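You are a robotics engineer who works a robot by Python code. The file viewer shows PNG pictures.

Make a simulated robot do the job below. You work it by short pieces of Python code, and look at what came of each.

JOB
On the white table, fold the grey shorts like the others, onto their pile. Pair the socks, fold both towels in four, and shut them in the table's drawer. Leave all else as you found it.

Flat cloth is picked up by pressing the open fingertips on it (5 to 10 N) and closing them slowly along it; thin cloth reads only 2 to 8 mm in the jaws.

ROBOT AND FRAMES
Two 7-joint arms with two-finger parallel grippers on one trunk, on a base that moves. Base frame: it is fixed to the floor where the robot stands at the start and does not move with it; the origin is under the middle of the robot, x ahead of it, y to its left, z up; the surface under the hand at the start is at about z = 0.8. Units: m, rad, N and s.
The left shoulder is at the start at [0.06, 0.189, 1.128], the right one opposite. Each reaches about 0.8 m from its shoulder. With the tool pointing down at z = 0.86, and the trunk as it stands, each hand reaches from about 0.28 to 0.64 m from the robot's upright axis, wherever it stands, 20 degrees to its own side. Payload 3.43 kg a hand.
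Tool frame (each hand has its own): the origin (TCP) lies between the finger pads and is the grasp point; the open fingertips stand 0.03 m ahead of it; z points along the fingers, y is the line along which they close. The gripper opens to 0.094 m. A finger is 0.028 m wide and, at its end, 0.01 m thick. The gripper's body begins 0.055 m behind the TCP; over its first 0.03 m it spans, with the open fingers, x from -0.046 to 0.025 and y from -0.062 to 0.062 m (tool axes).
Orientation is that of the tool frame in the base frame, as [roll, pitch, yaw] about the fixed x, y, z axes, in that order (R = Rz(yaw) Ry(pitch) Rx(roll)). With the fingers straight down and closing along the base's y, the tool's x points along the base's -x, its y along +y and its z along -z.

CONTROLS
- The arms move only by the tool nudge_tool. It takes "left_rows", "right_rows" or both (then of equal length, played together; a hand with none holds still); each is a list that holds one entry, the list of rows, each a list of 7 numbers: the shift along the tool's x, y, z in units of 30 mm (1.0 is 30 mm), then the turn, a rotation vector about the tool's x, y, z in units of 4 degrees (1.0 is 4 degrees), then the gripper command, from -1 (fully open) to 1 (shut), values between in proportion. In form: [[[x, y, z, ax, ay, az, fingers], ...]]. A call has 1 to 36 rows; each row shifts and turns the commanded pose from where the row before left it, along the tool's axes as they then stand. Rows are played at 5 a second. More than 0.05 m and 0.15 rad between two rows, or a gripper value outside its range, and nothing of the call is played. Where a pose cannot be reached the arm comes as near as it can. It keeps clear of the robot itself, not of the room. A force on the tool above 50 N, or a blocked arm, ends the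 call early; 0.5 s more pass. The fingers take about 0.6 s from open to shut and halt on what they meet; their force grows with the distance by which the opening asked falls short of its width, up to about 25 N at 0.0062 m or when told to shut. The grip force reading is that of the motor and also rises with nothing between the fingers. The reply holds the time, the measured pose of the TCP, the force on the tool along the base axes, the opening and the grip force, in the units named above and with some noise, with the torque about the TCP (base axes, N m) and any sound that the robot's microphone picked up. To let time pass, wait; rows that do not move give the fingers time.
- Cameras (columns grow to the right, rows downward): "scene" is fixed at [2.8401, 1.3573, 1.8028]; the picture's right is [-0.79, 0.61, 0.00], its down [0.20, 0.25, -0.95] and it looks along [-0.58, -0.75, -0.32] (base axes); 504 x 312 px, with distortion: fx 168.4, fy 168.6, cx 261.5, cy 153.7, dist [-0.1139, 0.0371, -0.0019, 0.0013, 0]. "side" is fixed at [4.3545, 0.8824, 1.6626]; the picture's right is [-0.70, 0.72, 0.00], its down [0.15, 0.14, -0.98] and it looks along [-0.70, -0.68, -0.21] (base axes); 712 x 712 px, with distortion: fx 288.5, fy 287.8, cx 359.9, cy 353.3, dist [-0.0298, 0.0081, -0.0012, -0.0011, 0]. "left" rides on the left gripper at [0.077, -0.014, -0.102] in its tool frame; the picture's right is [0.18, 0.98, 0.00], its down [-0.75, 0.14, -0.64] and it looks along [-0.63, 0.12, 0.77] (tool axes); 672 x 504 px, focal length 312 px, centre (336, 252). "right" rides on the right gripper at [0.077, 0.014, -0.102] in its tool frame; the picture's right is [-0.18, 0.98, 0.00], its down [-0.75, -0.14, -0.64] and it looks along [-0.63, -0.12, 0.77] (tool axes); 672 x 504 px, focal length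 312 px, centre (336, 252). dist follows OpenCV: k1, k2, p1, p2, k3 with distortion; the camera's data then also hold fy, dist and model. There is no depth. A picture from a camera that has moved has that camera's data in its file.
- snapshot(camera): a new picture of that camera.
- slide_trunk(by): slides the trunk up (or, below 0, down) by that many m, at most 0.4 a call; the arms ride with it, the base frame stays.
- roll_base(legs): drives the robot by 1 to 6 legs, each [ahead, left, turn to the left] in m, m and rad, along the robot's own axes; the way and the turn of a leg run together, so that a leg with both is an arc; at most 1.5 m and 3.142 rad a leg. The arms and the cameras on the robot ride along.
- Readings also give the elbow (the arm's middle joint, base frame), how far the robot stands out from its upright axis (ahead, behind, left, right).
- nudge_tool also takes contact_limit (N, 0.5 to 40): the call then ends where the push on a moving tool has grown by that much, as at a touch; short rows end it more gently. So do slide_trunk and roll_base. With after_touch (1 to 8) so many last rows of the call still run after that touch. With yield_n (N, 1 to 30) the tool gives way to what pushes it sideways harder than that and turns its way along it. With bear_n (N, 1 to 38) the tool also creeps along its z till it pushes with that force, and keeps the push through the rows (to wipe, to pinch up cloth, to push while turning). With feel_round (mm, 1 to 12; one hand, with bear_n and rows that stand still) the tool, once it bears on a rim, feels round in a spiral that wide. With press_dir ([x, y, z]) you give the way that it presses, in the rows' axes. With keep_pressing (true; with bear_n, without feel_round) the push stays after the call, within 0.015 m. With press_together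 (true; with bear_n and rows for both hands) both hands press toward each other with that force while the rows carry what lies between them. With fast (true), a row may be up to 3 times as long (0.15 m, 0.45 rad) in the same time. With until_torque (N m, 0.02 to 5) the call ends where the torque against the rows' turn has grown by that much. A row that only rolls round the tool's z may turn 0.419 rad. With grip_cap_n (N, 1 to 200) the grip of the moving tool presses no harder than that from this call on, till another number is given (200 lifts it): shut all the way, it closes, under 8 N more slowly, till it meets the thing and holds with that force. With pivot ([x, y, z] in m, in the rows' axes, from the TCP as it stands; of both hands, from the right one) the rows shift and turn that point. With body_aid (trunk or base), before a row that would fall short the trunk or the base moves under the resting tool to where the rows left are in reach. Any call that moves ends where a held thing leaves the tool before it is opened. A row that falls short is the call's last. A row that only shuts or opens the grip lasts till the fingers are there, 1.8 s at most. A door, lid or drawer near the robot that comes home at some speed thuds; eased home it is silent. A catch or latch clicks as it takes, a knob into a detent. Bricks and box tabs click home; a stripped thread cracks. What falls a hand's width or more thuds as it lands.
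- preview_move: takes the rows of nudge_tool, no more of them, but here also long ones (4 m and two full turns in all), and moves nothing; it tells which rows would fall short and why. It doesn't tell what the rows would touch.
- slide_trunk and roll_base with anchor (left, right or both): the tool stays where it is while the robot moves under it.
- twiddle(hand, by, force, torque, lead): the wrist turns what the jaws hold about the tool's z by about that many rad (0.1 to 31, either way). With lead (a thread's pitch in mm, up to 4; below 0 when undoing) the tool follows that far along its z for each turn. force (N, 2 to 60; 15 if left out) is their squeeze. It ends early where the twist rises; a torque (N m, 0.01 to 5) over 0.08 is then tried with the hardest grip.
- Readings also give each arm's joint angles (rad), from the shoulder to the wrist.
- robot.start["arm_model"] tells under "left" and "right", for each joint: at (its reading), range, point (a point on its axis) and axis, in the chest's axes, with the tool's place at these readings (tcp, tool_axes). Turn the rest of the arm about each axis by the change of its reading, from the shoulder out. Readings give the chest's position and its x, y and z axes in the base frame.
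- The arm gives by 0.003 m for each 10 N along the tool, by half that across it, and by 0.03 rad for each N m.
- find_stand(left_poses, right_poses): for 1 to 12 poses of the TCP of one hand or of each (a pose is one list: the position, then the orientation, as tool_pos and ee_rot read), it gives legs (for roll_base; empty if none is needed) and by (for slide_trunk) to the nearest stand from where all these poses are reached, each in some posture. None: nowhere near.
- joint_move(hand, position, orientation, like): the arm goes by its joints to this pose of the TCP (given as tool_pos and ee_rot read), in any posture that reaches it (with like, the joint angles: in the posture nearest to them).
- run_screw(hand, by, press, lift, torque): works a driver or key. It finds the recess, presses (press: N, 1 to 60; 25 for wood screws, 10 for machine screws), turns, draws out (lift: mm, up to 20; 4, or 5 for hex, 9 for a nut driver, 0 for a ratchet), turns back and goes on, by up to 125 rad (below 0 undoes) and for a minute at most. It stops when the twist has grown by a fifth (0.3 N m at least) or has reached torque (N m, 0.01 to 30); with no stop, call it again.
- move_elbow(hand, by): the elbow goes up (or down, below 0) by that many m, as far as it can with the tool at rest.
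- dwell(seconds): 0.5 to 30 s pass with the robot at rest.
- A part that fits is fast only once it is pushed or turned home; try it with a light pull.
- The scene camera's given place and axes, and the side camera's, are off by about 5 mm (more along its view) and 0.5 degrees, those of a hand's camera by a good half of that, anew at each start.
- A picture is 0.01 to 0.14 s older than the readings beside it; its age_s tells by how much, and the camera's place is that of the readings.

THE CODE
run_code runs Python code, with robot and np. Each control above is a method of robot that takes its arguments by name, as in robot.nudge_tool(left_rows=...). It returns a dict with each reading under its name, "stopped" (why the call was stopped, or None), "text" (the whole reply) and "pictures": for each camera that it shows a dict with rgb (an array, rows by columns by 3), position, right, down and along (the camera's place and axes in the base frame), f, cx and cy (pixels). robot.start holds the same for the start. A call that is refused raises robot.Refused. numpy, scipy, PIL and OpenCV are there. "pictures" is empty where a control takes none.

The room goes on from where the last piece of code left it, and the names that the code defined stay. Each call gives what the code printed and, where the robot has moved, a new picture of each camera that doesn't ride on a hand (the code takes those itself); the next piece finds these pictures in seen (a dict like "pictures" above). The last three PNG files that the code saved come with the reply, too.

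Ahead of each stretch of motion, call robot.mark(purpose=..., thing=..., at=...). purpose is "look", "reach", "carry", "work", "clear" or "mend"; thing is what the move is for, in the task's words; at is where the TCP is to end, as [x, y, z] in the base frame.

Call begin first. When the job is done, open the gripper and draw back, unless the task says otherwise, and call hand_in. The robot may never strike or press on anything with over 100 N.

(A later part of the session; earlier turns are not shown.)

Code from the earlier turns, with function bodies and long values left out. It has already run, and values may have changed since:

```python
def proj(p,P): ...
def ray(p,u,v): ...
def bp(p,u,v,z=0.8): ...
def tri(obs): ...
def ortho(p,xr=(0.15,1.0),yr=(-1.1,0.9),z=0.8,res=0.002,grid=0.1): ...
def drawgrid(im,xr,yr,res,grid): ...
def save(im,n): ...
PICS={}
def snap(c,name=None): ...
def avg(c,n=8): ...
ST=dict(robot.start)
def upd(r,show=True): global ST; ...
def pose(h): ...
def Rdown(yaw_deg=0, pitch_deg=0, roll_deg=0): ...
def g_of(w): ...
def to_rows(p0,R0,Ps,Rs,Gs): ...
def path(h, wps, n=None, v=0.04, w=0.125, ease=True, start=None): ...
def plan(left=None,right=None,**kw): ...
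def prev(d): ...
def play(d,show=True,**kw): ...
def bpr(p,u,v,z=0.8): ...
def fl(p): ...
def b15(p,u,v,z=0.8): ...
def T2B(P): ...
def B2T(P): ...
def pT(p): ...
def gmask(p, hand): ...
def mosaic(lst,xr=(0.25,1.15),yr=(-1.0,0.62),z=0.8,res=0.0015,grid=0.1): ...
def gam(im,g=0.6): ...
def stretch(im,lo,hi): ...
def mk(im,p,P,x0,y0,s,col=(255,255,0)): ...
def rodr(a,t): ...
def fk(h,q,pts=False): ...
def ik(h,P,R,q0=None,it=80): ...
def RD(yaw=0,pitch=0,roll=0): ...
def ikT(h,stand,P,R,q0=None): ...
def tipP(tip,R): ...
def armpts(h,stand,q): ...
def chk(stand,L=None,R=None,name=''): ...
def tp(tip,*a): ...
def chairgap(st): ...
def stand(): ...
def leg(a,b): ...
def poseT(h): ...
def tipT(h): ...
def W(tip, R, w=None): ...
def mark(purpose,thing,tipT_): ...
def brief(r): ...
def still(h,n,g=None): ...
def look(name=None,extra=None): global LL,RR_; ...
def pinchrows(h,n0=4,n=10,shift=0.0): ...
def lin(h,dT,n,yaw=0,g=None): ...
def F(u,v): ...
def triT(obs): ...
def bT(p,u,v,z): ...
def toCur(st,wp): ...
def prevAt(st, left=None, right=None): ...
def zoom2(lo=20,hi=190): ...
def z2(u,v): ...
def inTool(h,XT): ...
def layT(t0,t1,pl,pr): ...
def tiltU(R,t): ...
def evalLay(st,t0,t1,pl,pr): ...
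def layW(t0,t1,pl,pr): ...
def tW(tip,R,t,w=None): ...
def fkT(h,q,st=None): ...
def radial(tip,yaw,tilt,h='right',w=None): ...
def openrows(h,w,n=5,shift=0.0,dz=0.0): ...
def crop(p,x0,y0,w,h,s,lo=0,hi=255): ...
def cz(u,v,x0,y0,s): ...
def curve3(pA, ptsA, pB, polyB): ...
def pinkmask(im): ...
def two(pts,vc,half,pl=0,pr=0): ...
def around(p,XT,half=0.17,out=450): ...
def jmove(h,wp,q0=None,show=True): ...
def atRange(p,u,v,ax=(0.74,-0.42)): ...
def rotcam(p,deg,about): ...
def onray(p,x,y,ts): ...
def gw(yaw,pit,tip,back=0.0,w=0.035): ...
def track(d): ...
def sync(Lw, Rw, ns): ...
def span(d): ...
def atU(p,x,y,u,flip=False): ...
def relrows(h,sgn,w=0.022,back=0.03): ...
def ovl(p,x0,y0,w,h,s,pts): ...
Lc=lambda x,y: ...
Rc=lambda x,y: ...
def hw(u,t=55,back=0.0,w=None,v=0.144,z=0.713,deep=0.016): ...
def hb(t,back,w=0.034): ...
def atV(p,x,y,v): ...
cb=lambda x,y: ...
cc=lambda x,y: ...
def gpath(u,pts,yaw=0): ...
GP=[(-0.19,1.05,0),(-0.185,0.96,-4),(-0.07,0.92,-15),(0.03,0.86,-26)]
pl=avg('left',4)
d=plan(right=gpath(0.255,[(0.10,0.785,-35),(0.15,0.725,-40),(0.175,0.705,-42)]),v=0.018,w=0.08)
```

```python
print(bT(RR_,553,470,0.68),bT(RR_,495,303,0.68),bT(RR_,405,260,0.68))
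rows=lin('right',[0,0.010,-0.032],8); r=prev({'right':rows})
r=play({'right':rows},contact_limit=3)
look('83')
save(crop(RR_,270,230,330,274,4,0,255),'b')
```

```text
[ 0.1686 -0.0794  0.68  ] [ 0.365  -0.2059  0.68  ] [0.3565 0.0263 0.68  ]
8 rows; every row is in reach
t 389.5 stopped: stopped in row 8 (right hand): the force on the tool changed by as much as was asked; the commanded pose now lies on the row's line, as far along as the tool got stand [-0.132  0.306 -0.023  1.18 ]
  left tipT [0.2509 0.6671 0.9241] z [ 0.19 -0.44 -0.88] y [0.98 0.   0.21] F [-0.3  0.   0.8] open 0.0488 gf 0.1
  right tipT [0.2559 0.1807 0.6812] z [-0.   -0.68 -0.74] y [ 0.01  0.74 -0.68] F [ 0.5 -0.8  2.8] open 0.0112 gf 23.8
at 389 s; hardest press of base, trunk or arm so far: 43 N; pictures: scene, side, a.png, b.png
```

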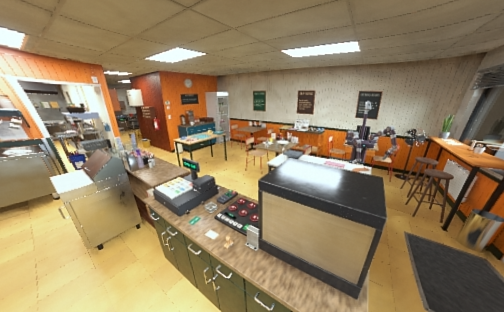

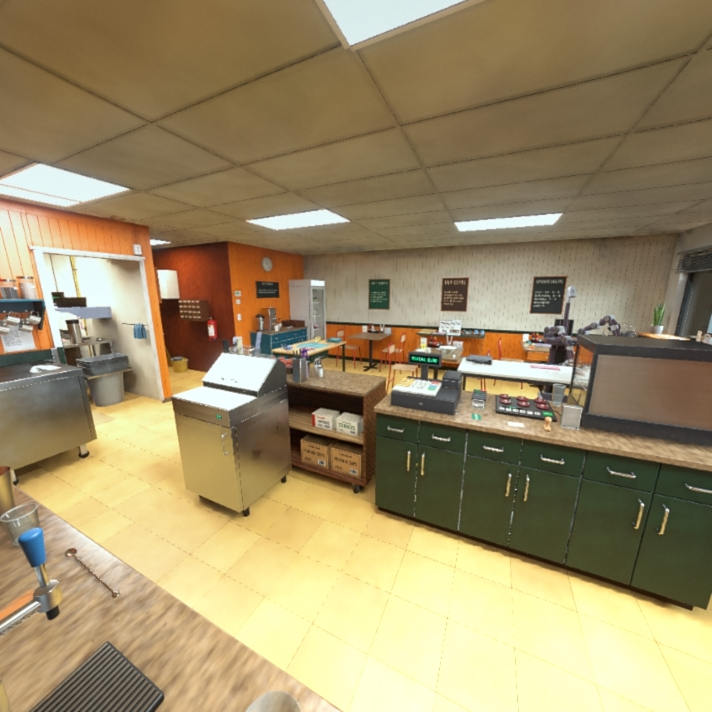

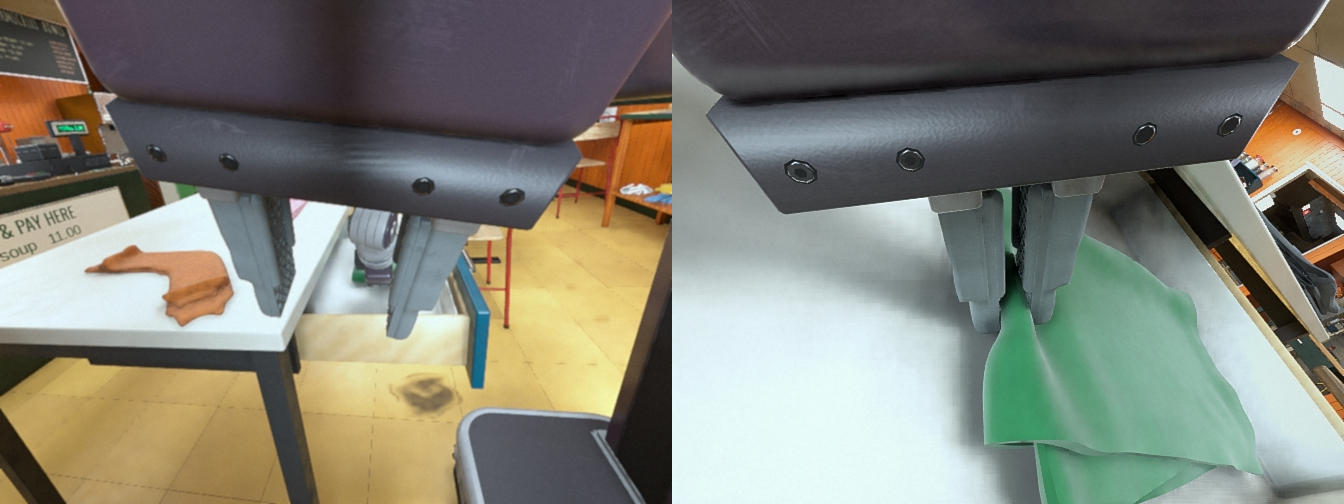

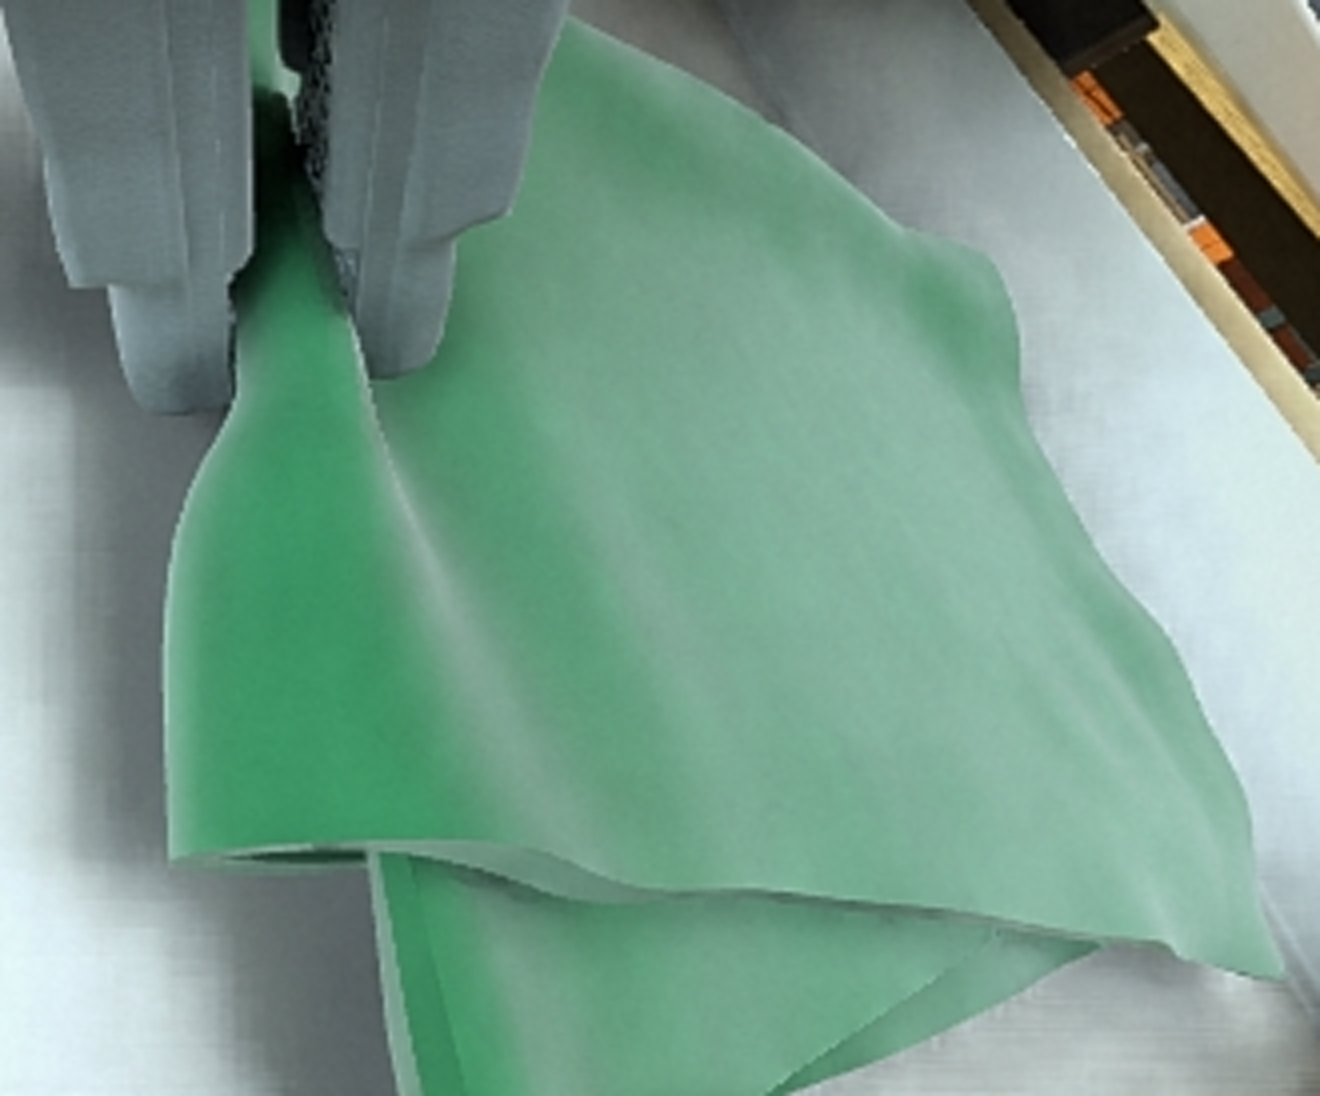

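```python
mark('clear','green towel',[0.255,0.2,0.80])
rows=openrows('right',0.032,4,-0.012)+[[0,0,-0.5,0,0,0,g_of(0.032)]]*2
r=prev({'right':rows})
play({'right':rows},False); look('84a')
d=plan(right=[W([0.25,0.18,0.78],RD(0,0,-28),0.04),W([0.24,0.06,0.90],RD(0,0,0),0.05)],v=0.035,w=0.1); r=prev(d)
if 'every row' in r['text']: play(d)
print(ST['right_joint angles'])
look('84')
save(fl(PICS['R84a']),'b')
```

```text
7 rows; every row is in reach
9 rows; every row is in reach
t 394.1 stopped: None stand [-0.132  0.305 -0.029  1.179]
  left tipT [0.2508 0.6665 0.9244] z [ 0.19 -0.44 -0.88] y [0.98 0.   0.21] F [-0.3  0.2  0.5] open 0.0488 gf 0.0
  right tipT [0.2399 0.0591 0.8988] z [ 0.    0.01 -1.  ] y [0.   1.   0.01] F [ 0.1 -0.4  0. ] open 0.0505 gf 0.0
[0.183, 0.513, 0.379, 2.026, 0.03, 0.223, -0.215]
at 394 s; hardest press of base, trunk or arm so far: 43 N; pictures: scene, side, a.png, b.png
```

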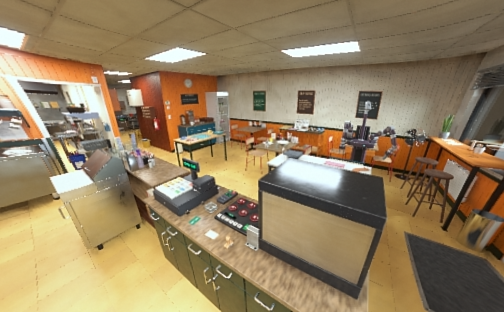

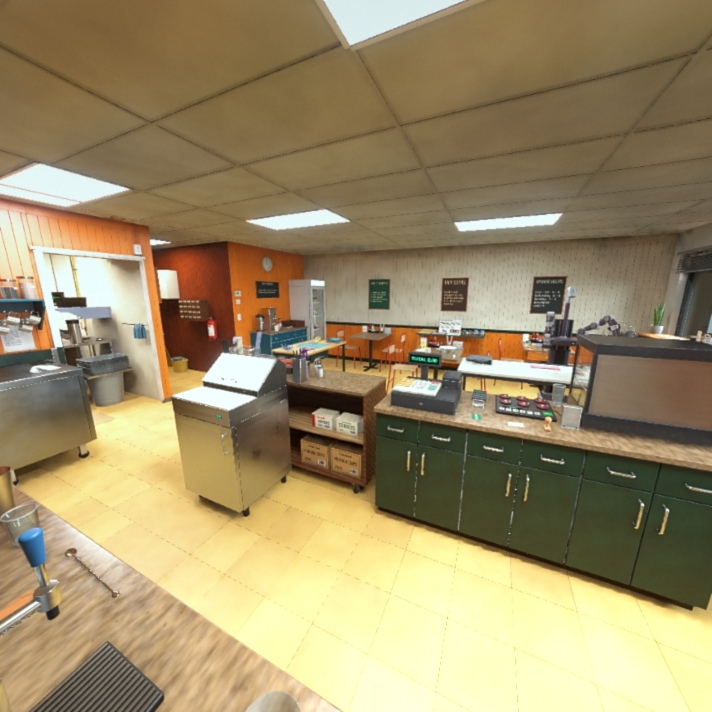

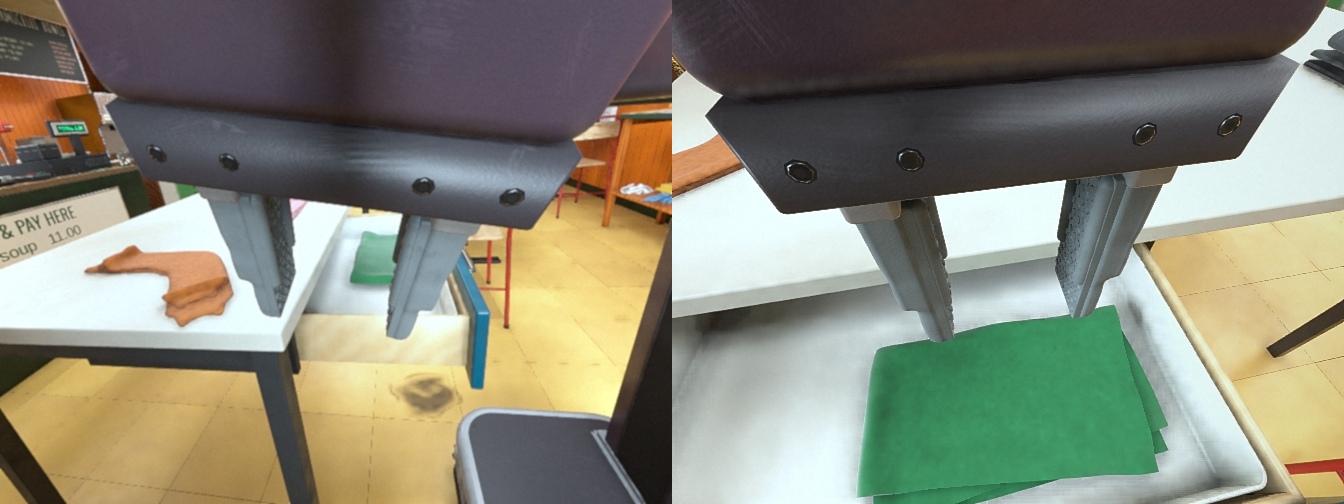

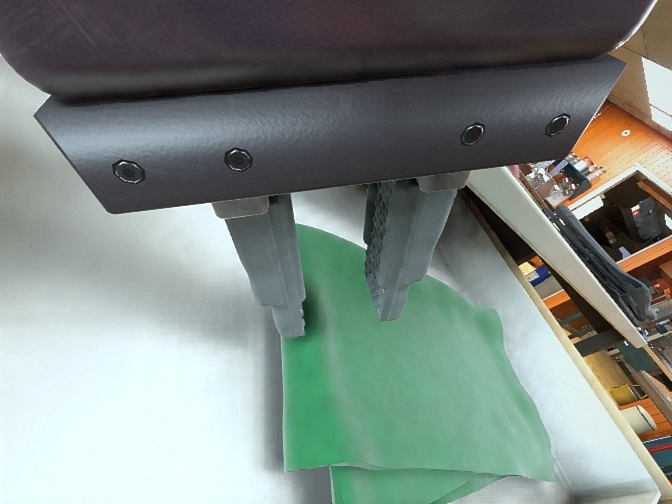

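```python
pr=avg('right',6); PICS['R84b']=pr
save(ortho(pT(pr),(0.12,0.42),(-0.16,0.26),0.678,0.0003,0.05),'b')
save(crop(pr,170,290,350,214,4,0,200),'c')
```

```text
at 394 s; hardest press of base, trunk or arm so far: 43 N; pictures: b.png, c.png
```

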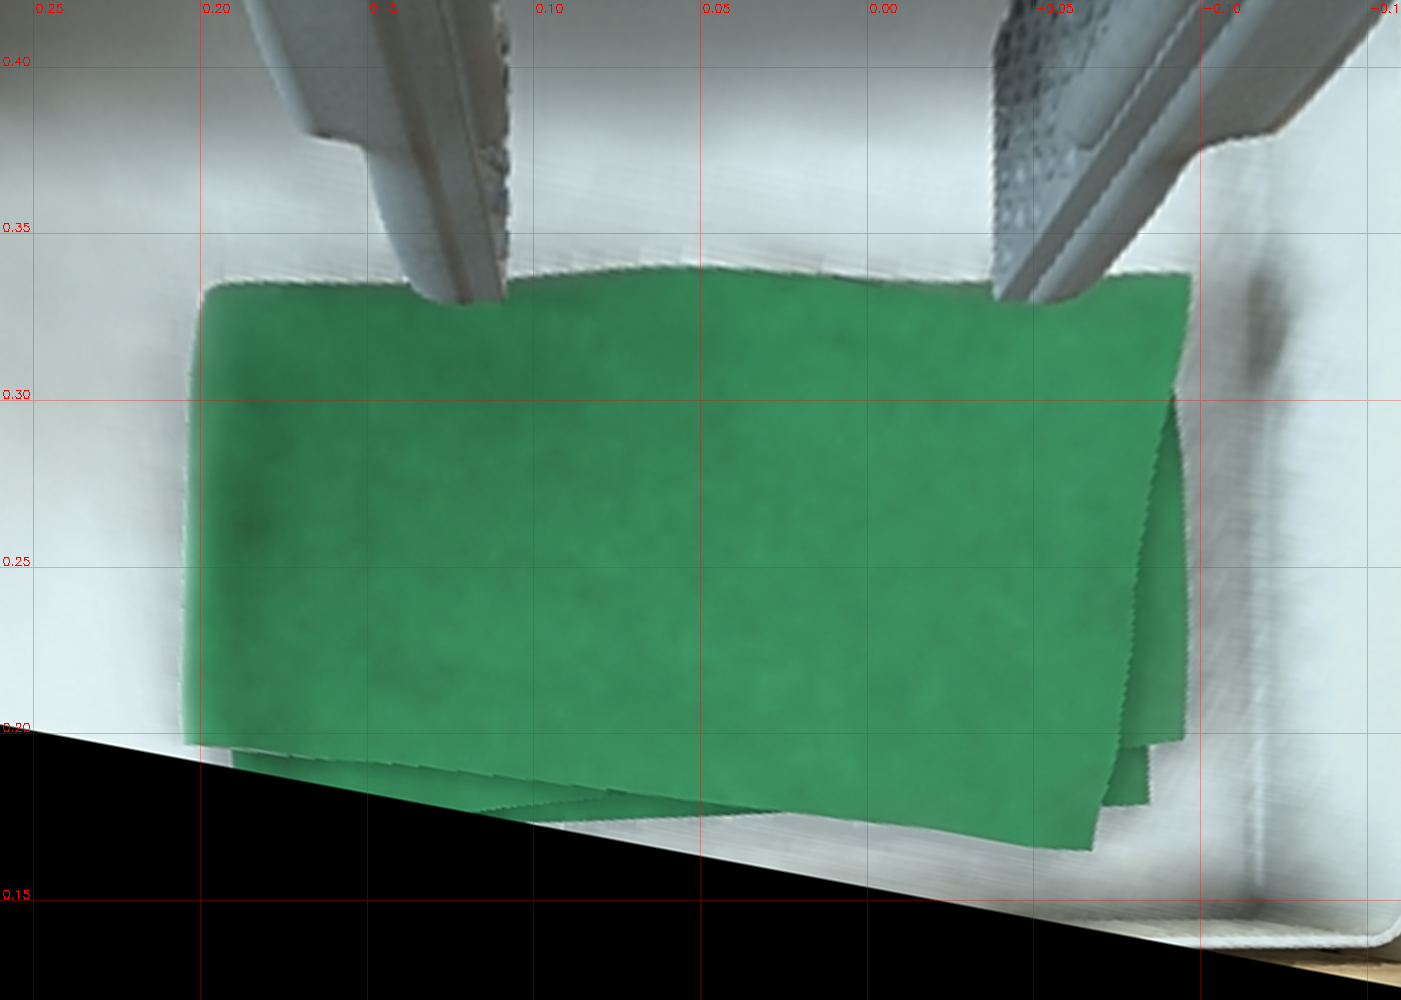

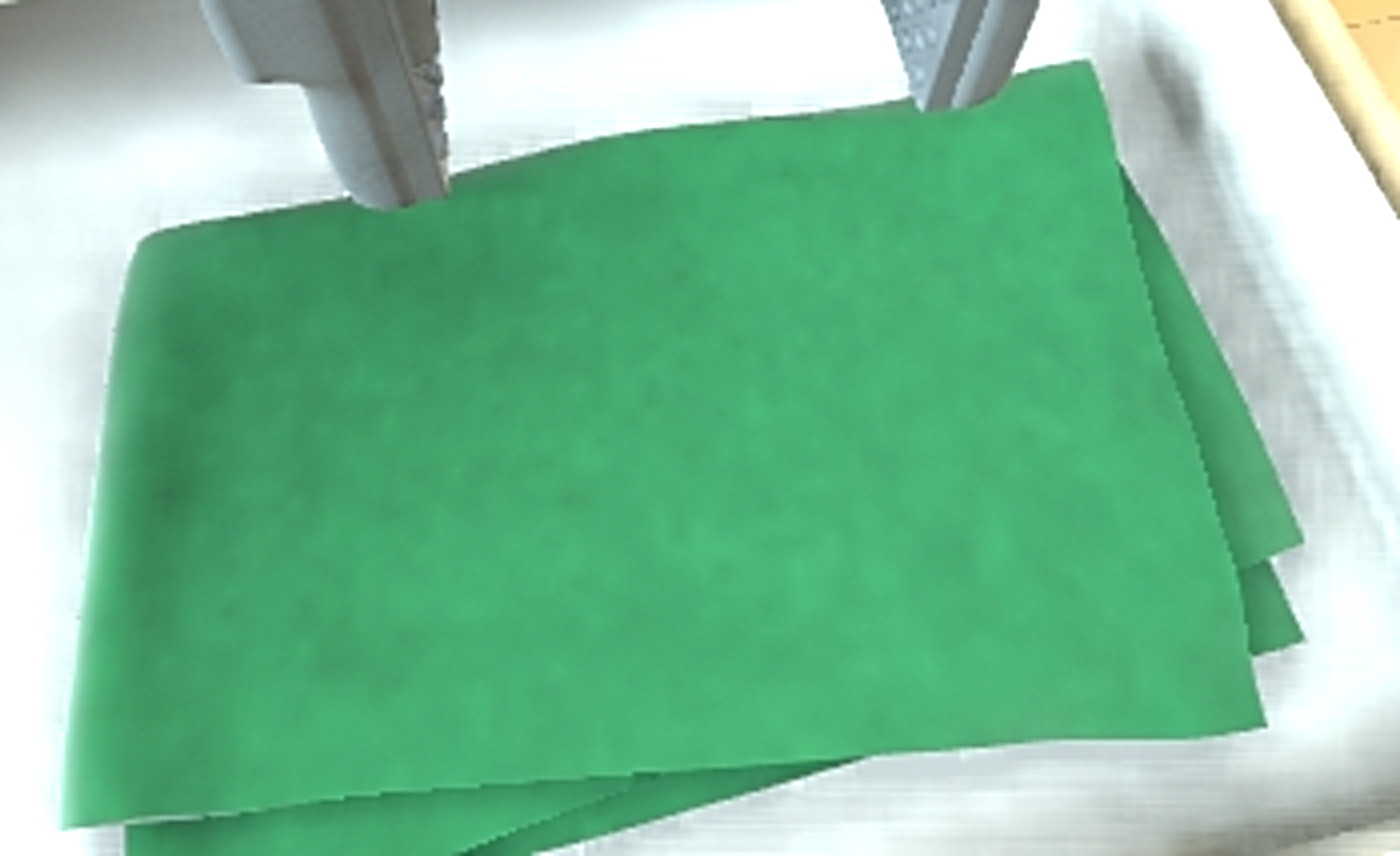

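```python
mark('reach','pink towel',[0.55,0.02,0.805])
upd(robot.slide_trunk(by=0.06),False)
upd(robot.roll_base(legs=[leg(stand(),(0.02,0.27,0))]))
d=plan(right=[W([0.53,0.02,0.93],RD(0,0),0.05)],v=0.035); r=prev(d)
if 'every row' in r['text']: play(d,False)
chk(stand(),(tipP([0.58,0.335,0.805],RD(63)),RD(63)),(tipP([0.55,0.02,0.805],RD(0)),RD(0)))
mark('reach','socks',[0.58,0.335,0.805])
r=jmove('left',W([0.575,0.32,0.98],RD(63,0)))
print(ST['right_joint angles'])
look('85')
```

```text
t 397.2 stopped: None stand [0.018 0.27  0.154 1.24 ]
  left tipT [0.3998 0.6328 0.9836] z [ 0.19 -0.44 -0.88] y [0.98 0.   0.21] F [-0.1 -0.2  0.9] open 0.0488 gf 0.1
  right tipT [0.3906 0.0256 0.9583] z [-0.    0.01 -1.  ] y [-0.    1.    0.01] F [ 0.2 -0.5  0.1] open 0.0505 gf 0.0
6 rows; every row is in reach
 l err 0.000 q [-0.2  1.5  0.1  0.8  0.   0.7  1.3] r err 0.000 q [ 0.1  1.3  0.3  1.1 -0.   0.5 -0.1] gap 0.246
like [-0.27  1.    0.12  1.16  0.    0.86  1.37] 0.0
t 402.7 stopped: None stand [0.018 0.269 0.16  1.24 ]
  left tipT [0.5747 0.3197 0.9796] z [-0.  0. -1.] y [-0.89  0.45  0.01] F [ 0.3  0.1 -0.1] open 0.0488 gf 0.1
  right tipT [0.529  0.019  0.9304] z [-0. -0. -1.] y [-0.  1. -0.] F [ 0.3 -0.2  0. ] open 0.0505 gf 0.0
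[-0.274, 1.124, -0.166, 1.344, -0.002, 0.841, 1.372]
[0.138, 0.934, 0.143, 1.511, 0.0, 0.552, -0.14]
at 403 s; hardest press of base, trunk or arm so far: 43 N; pictures: scene, side, a.png
```

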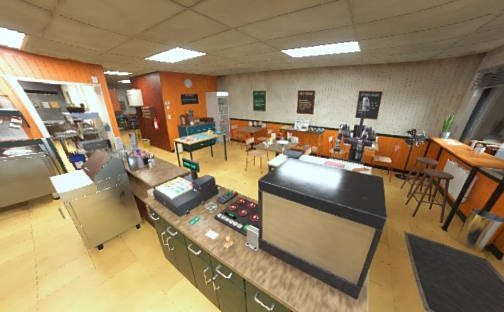

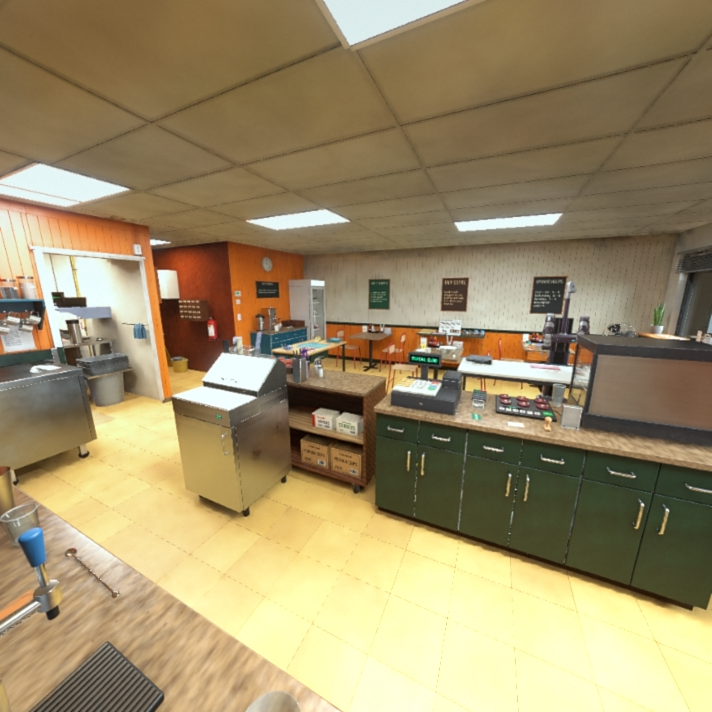

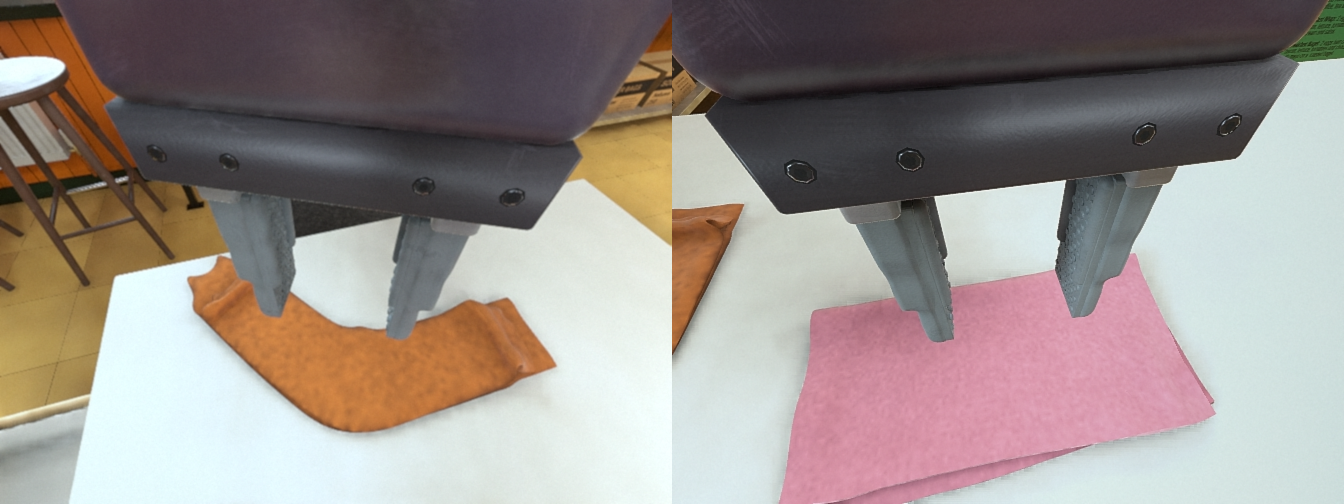

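```python
pl=avg('left',6); pr=avg('right',6); PICS['L85a']=pl; PICS['R85a']=pr
save(ortho(pT(pl),(0.38,0.86),(0.24,0.60),0.81,0.0004,0.05),'b')
save(ortho(pT(pr),(0.44,0.68),(-0.17,0.21),0.806,0.0003,0.05),'c')
save(np.hstack([crop(pl,175,240,120,110,6),crop(pl,450,280,120,110,6)]),'a')
```

```text
at 403 s; hardest press of base, trunk or arm so far: 43 N; pictures: b.png, c.png, a.png
```

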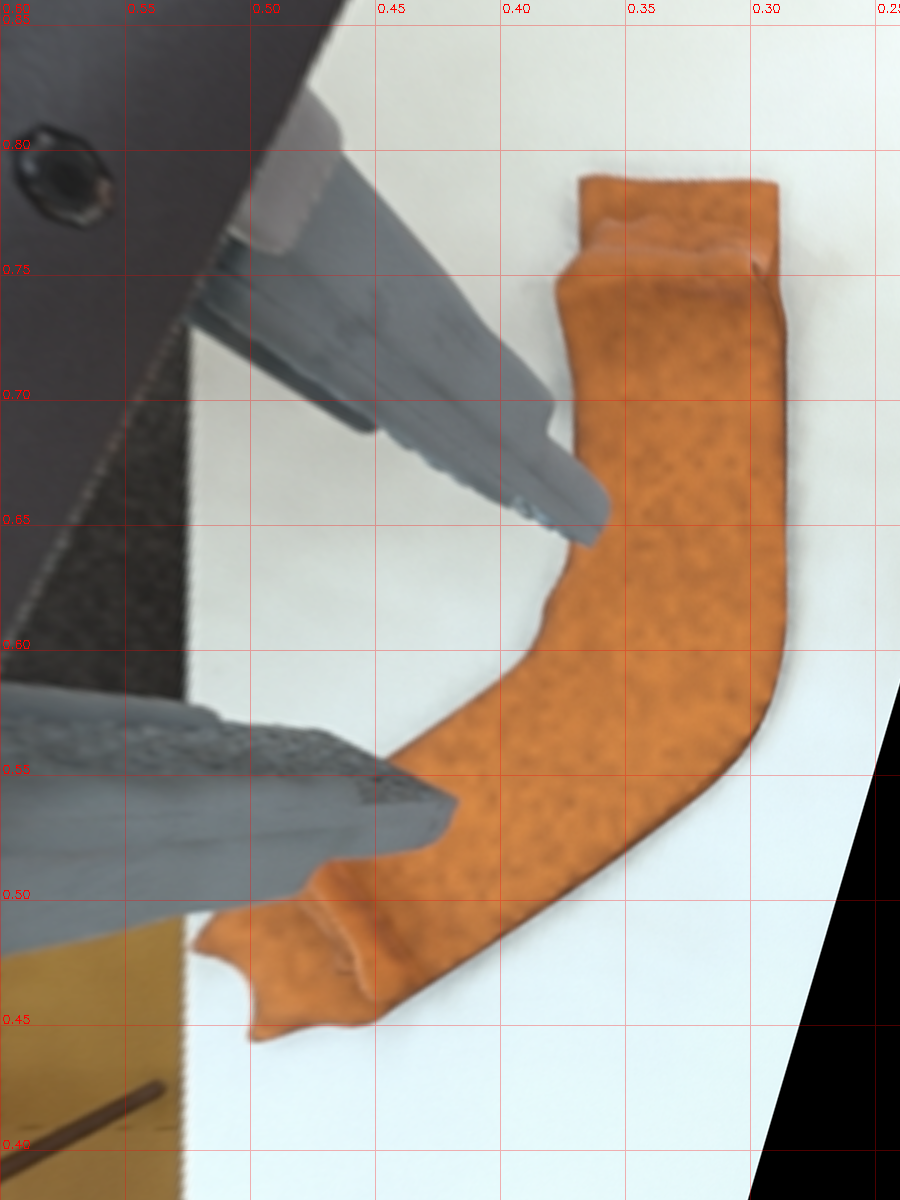

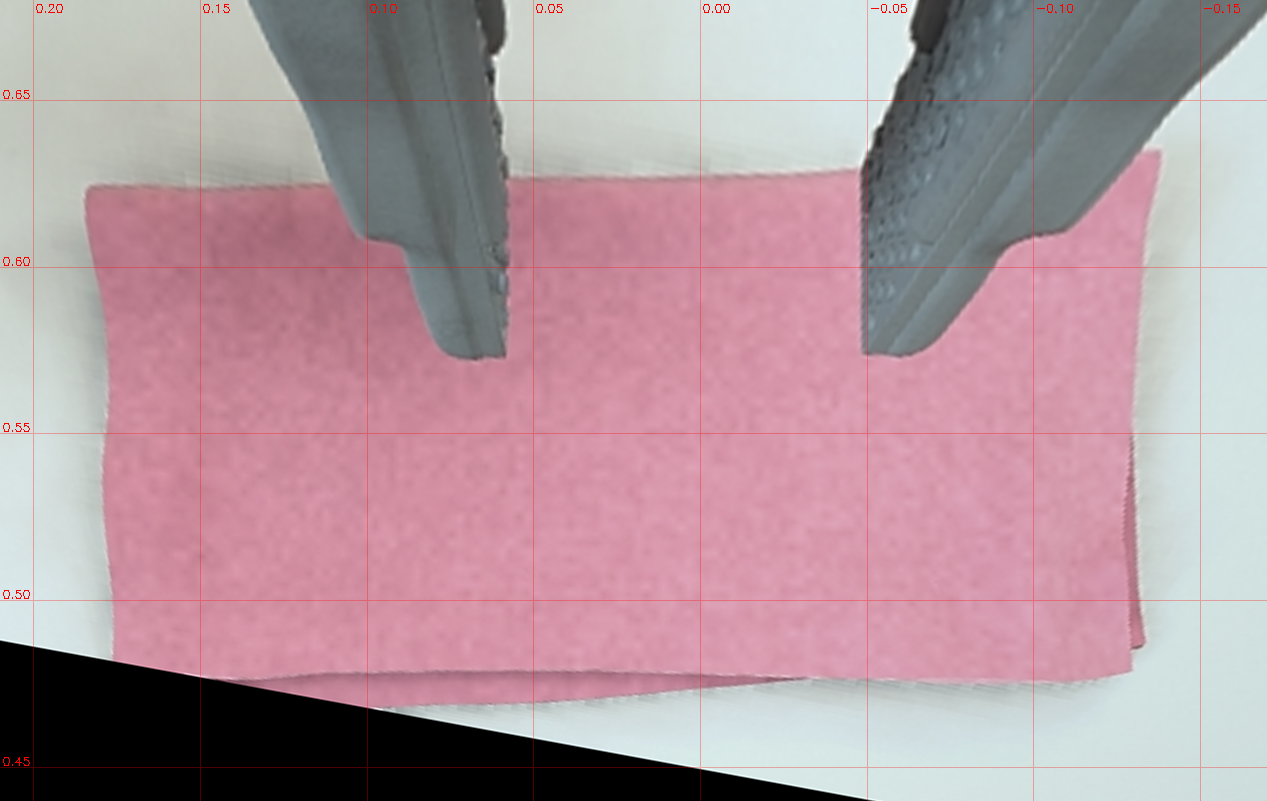

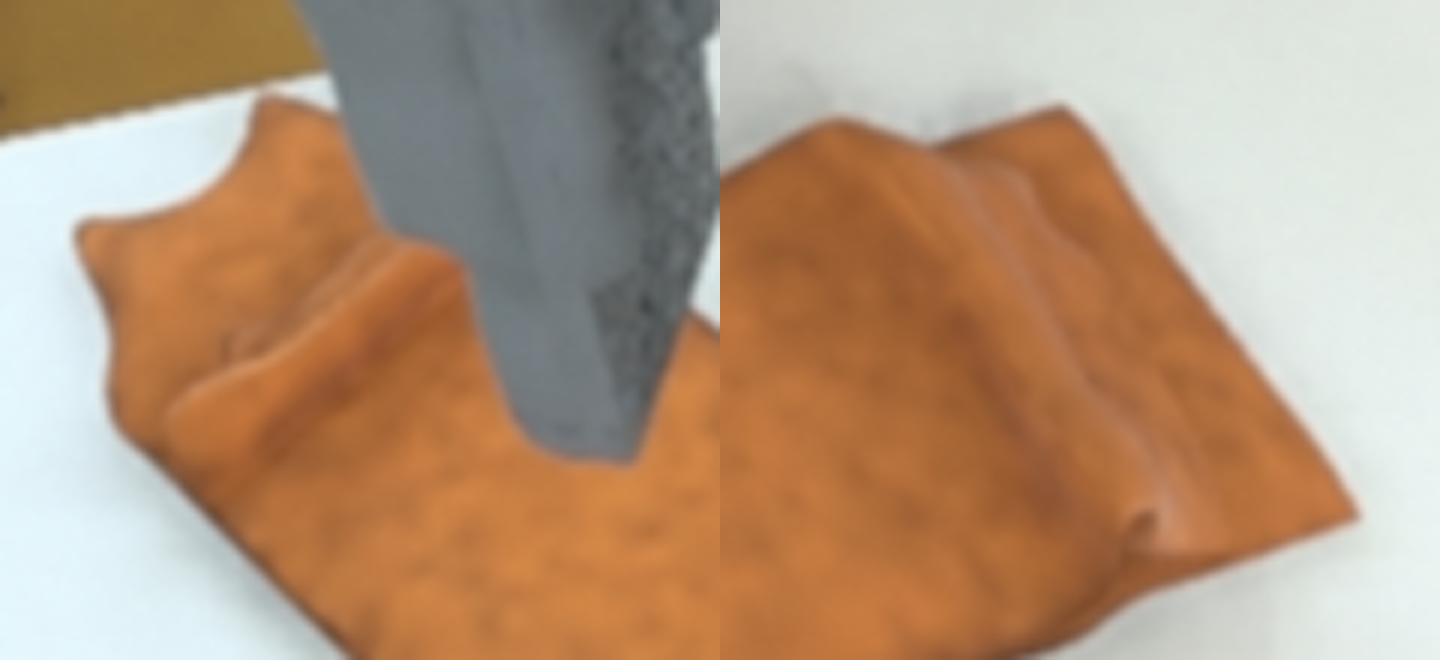

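```python
d=plan(left=[W([0.587,0.339,0.86],RD(62,0),0.06),W([0.587,0.339,0.819],RD(62,0),0.06)],right=[W([0.551,0.021,0.85],RD(1,0),0.054),W([0.551,0.021,0.814],RD(1,0),0.054)],v=0.03); r=prev(d)
if 'every row' in r['text']:
    play(d); print(ST['left_joint angles'],ST['right_joint angles'])
    look('86a')
    if ST['right_joint angles'][1]<1.8 and ST['left_joint angles'][1]<1.8:
        r=play({'left':pinchrows('left',4,10),'right':pinchrows('right',4,10)},bear_n=7)
look('86')
save(np.hstack([crop(LL,220,230,240,200,3),crop(RR_,220,280,240,200,3)]),'b')
```

```text
7 rows; every row is in reach
t 405.1 stopped: None stand [0.018 0.269 0.16  1.24 ]
  left tipT [0.5884 0.3386 0.8192] z [ 0.01 -0.01 -1.  ] y [-0.88  0.47 -0.01] F [ 0.  -0.2 -0.2] open 0.0598 gf 0.1
  right tipT [0.5511 0.0224 0.8146] z [ 0.01 -0.   -1.  ] y [-0.01  1.   -0.  ] F [-0.  -0.6  0.1] open 0.0535 gf 0.1
[-0.23, 1.518, -0.103, 1.014, 0.007, 0.702, 1.306] [0.124, 1.288, 0.145, 1.204, 0.0, 0.497, -0.134]
t 415.1 stopped: None stand [0.016 0.269 0.16  1.24 ]
  left tipT [0.5886 0.3392 0.8088] z [ 0.01 -0.   -1.  ] y [-0.88  0.47 -0.01] F [-0.6  0.2  7. ] open 0.0076 gf 9.9
  right tipT [0.5513 0.0226 0.809 ] z [ 0.    0.01 -1.  ] y [-0.01  1.    0.01] F [ 0.3 -0.7  7.3] open 0.0101 gf 23.8
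at 415 s; hardest press of base, trunk or arm so far: 43 N; pictures: scene, side, a.png, b.png
```

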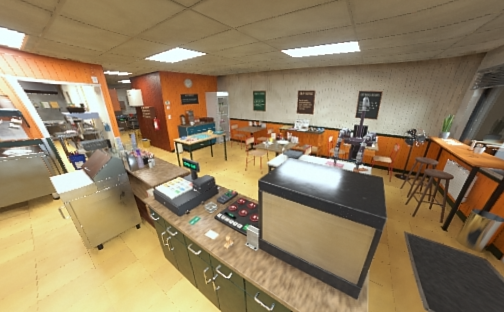

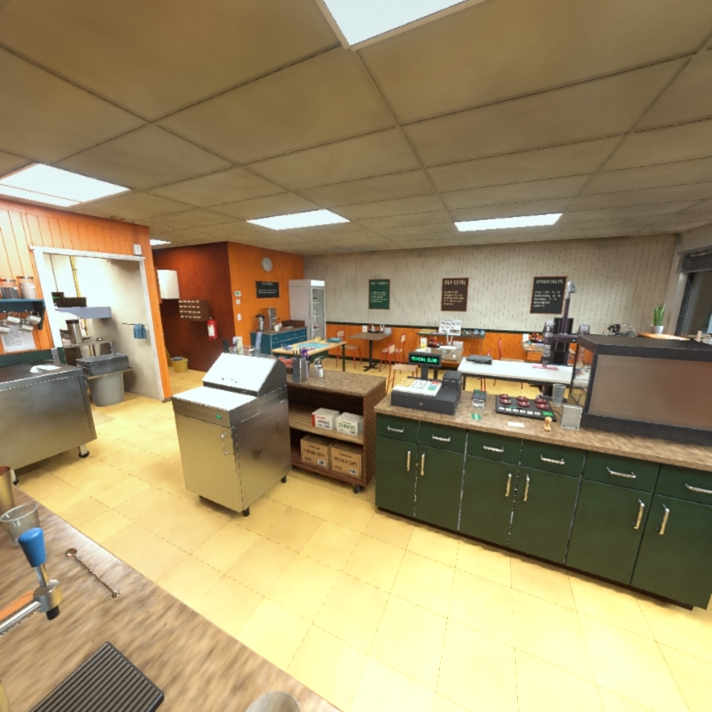

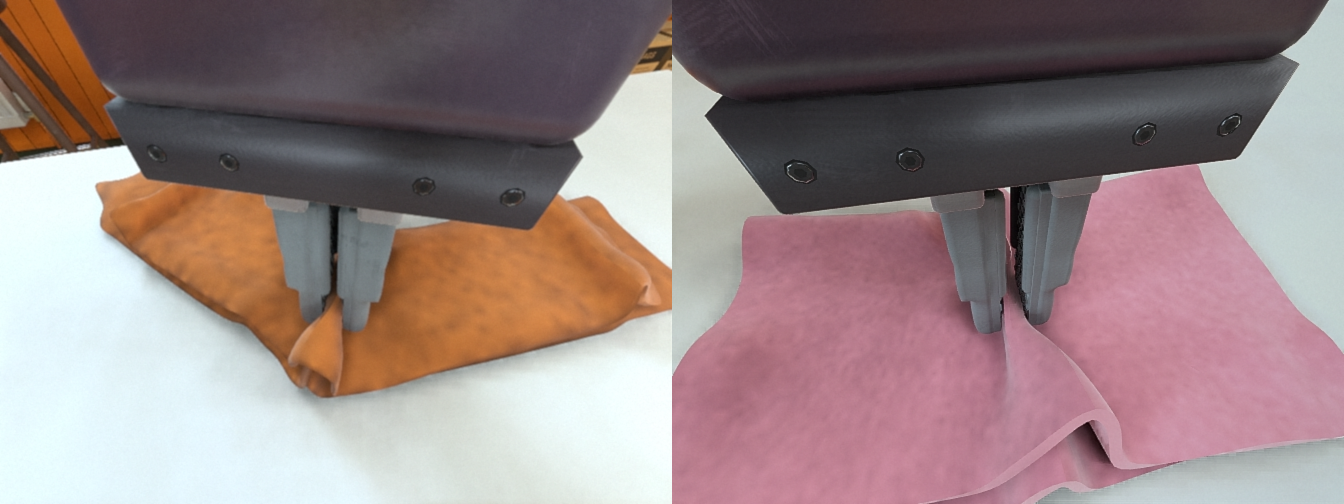

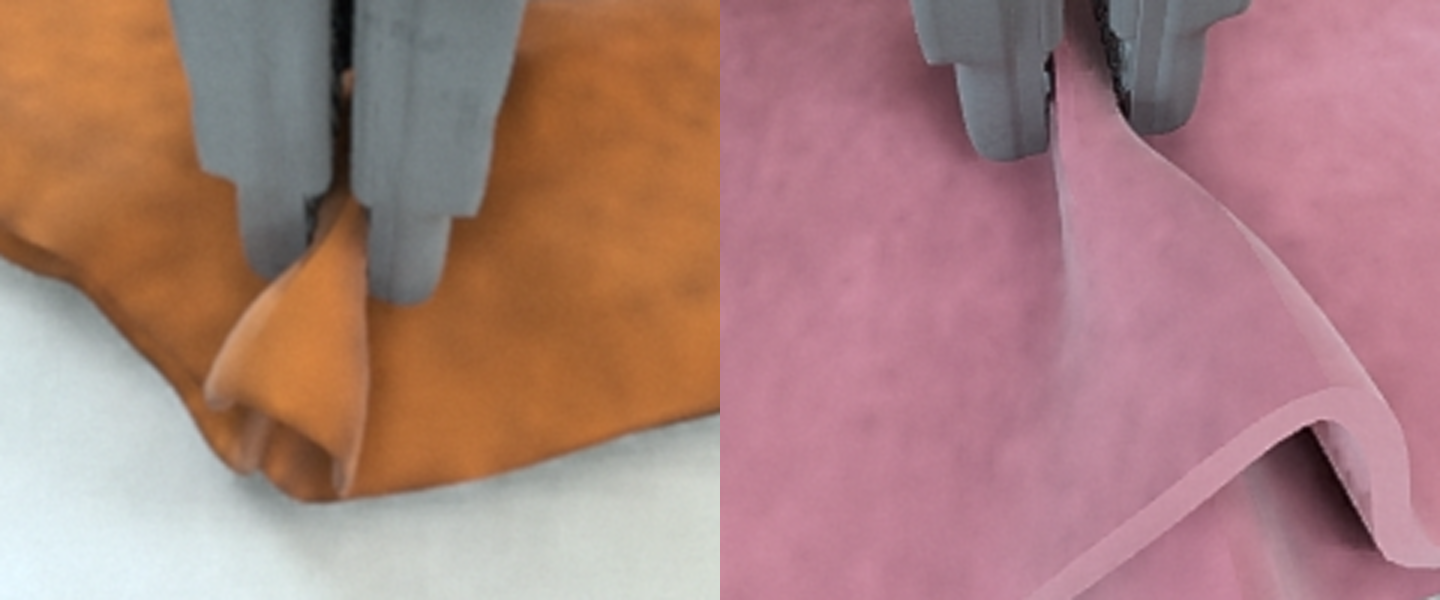

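```python
upd(robot.dwell(seconds=0.5))
pl=avg('left',4); pr=avg('right',4)
save(np.hstack([ortho(pT(PICS['L86a']),(0.40,0.84),(0.24,0.58),0.806,0.0005,0.05),ortho(pT(pl),(0.40,0.84),(0.24,0.58),0.806,0.0005,0.05)]),'b')
save(crop(pl,260,280,120,130,8),'c')
```

```text
t 415.6 stopped: None stand [0.016 0.269 0.16  1.24 ]
  left tipT [0.5886 0.3392 0.8088] z [ 0.01 -0.   -1.  ] y [-0.88  0.47 -0.01] F [-0.4  0.   6.9] open 0.0076 gf 10.3
  right tipT [0.5513 0.0226 0.809 ] z [ 0.    0.01 -1.  ] y [-0.01  1.    0.01] F [ 0.2 -0.7  7.3] open 0.0101 gf 24.4
at 416 s; hardest press of base, trunk or arm so far: 43 N; pictures: scene, side, b.png, c.png
```

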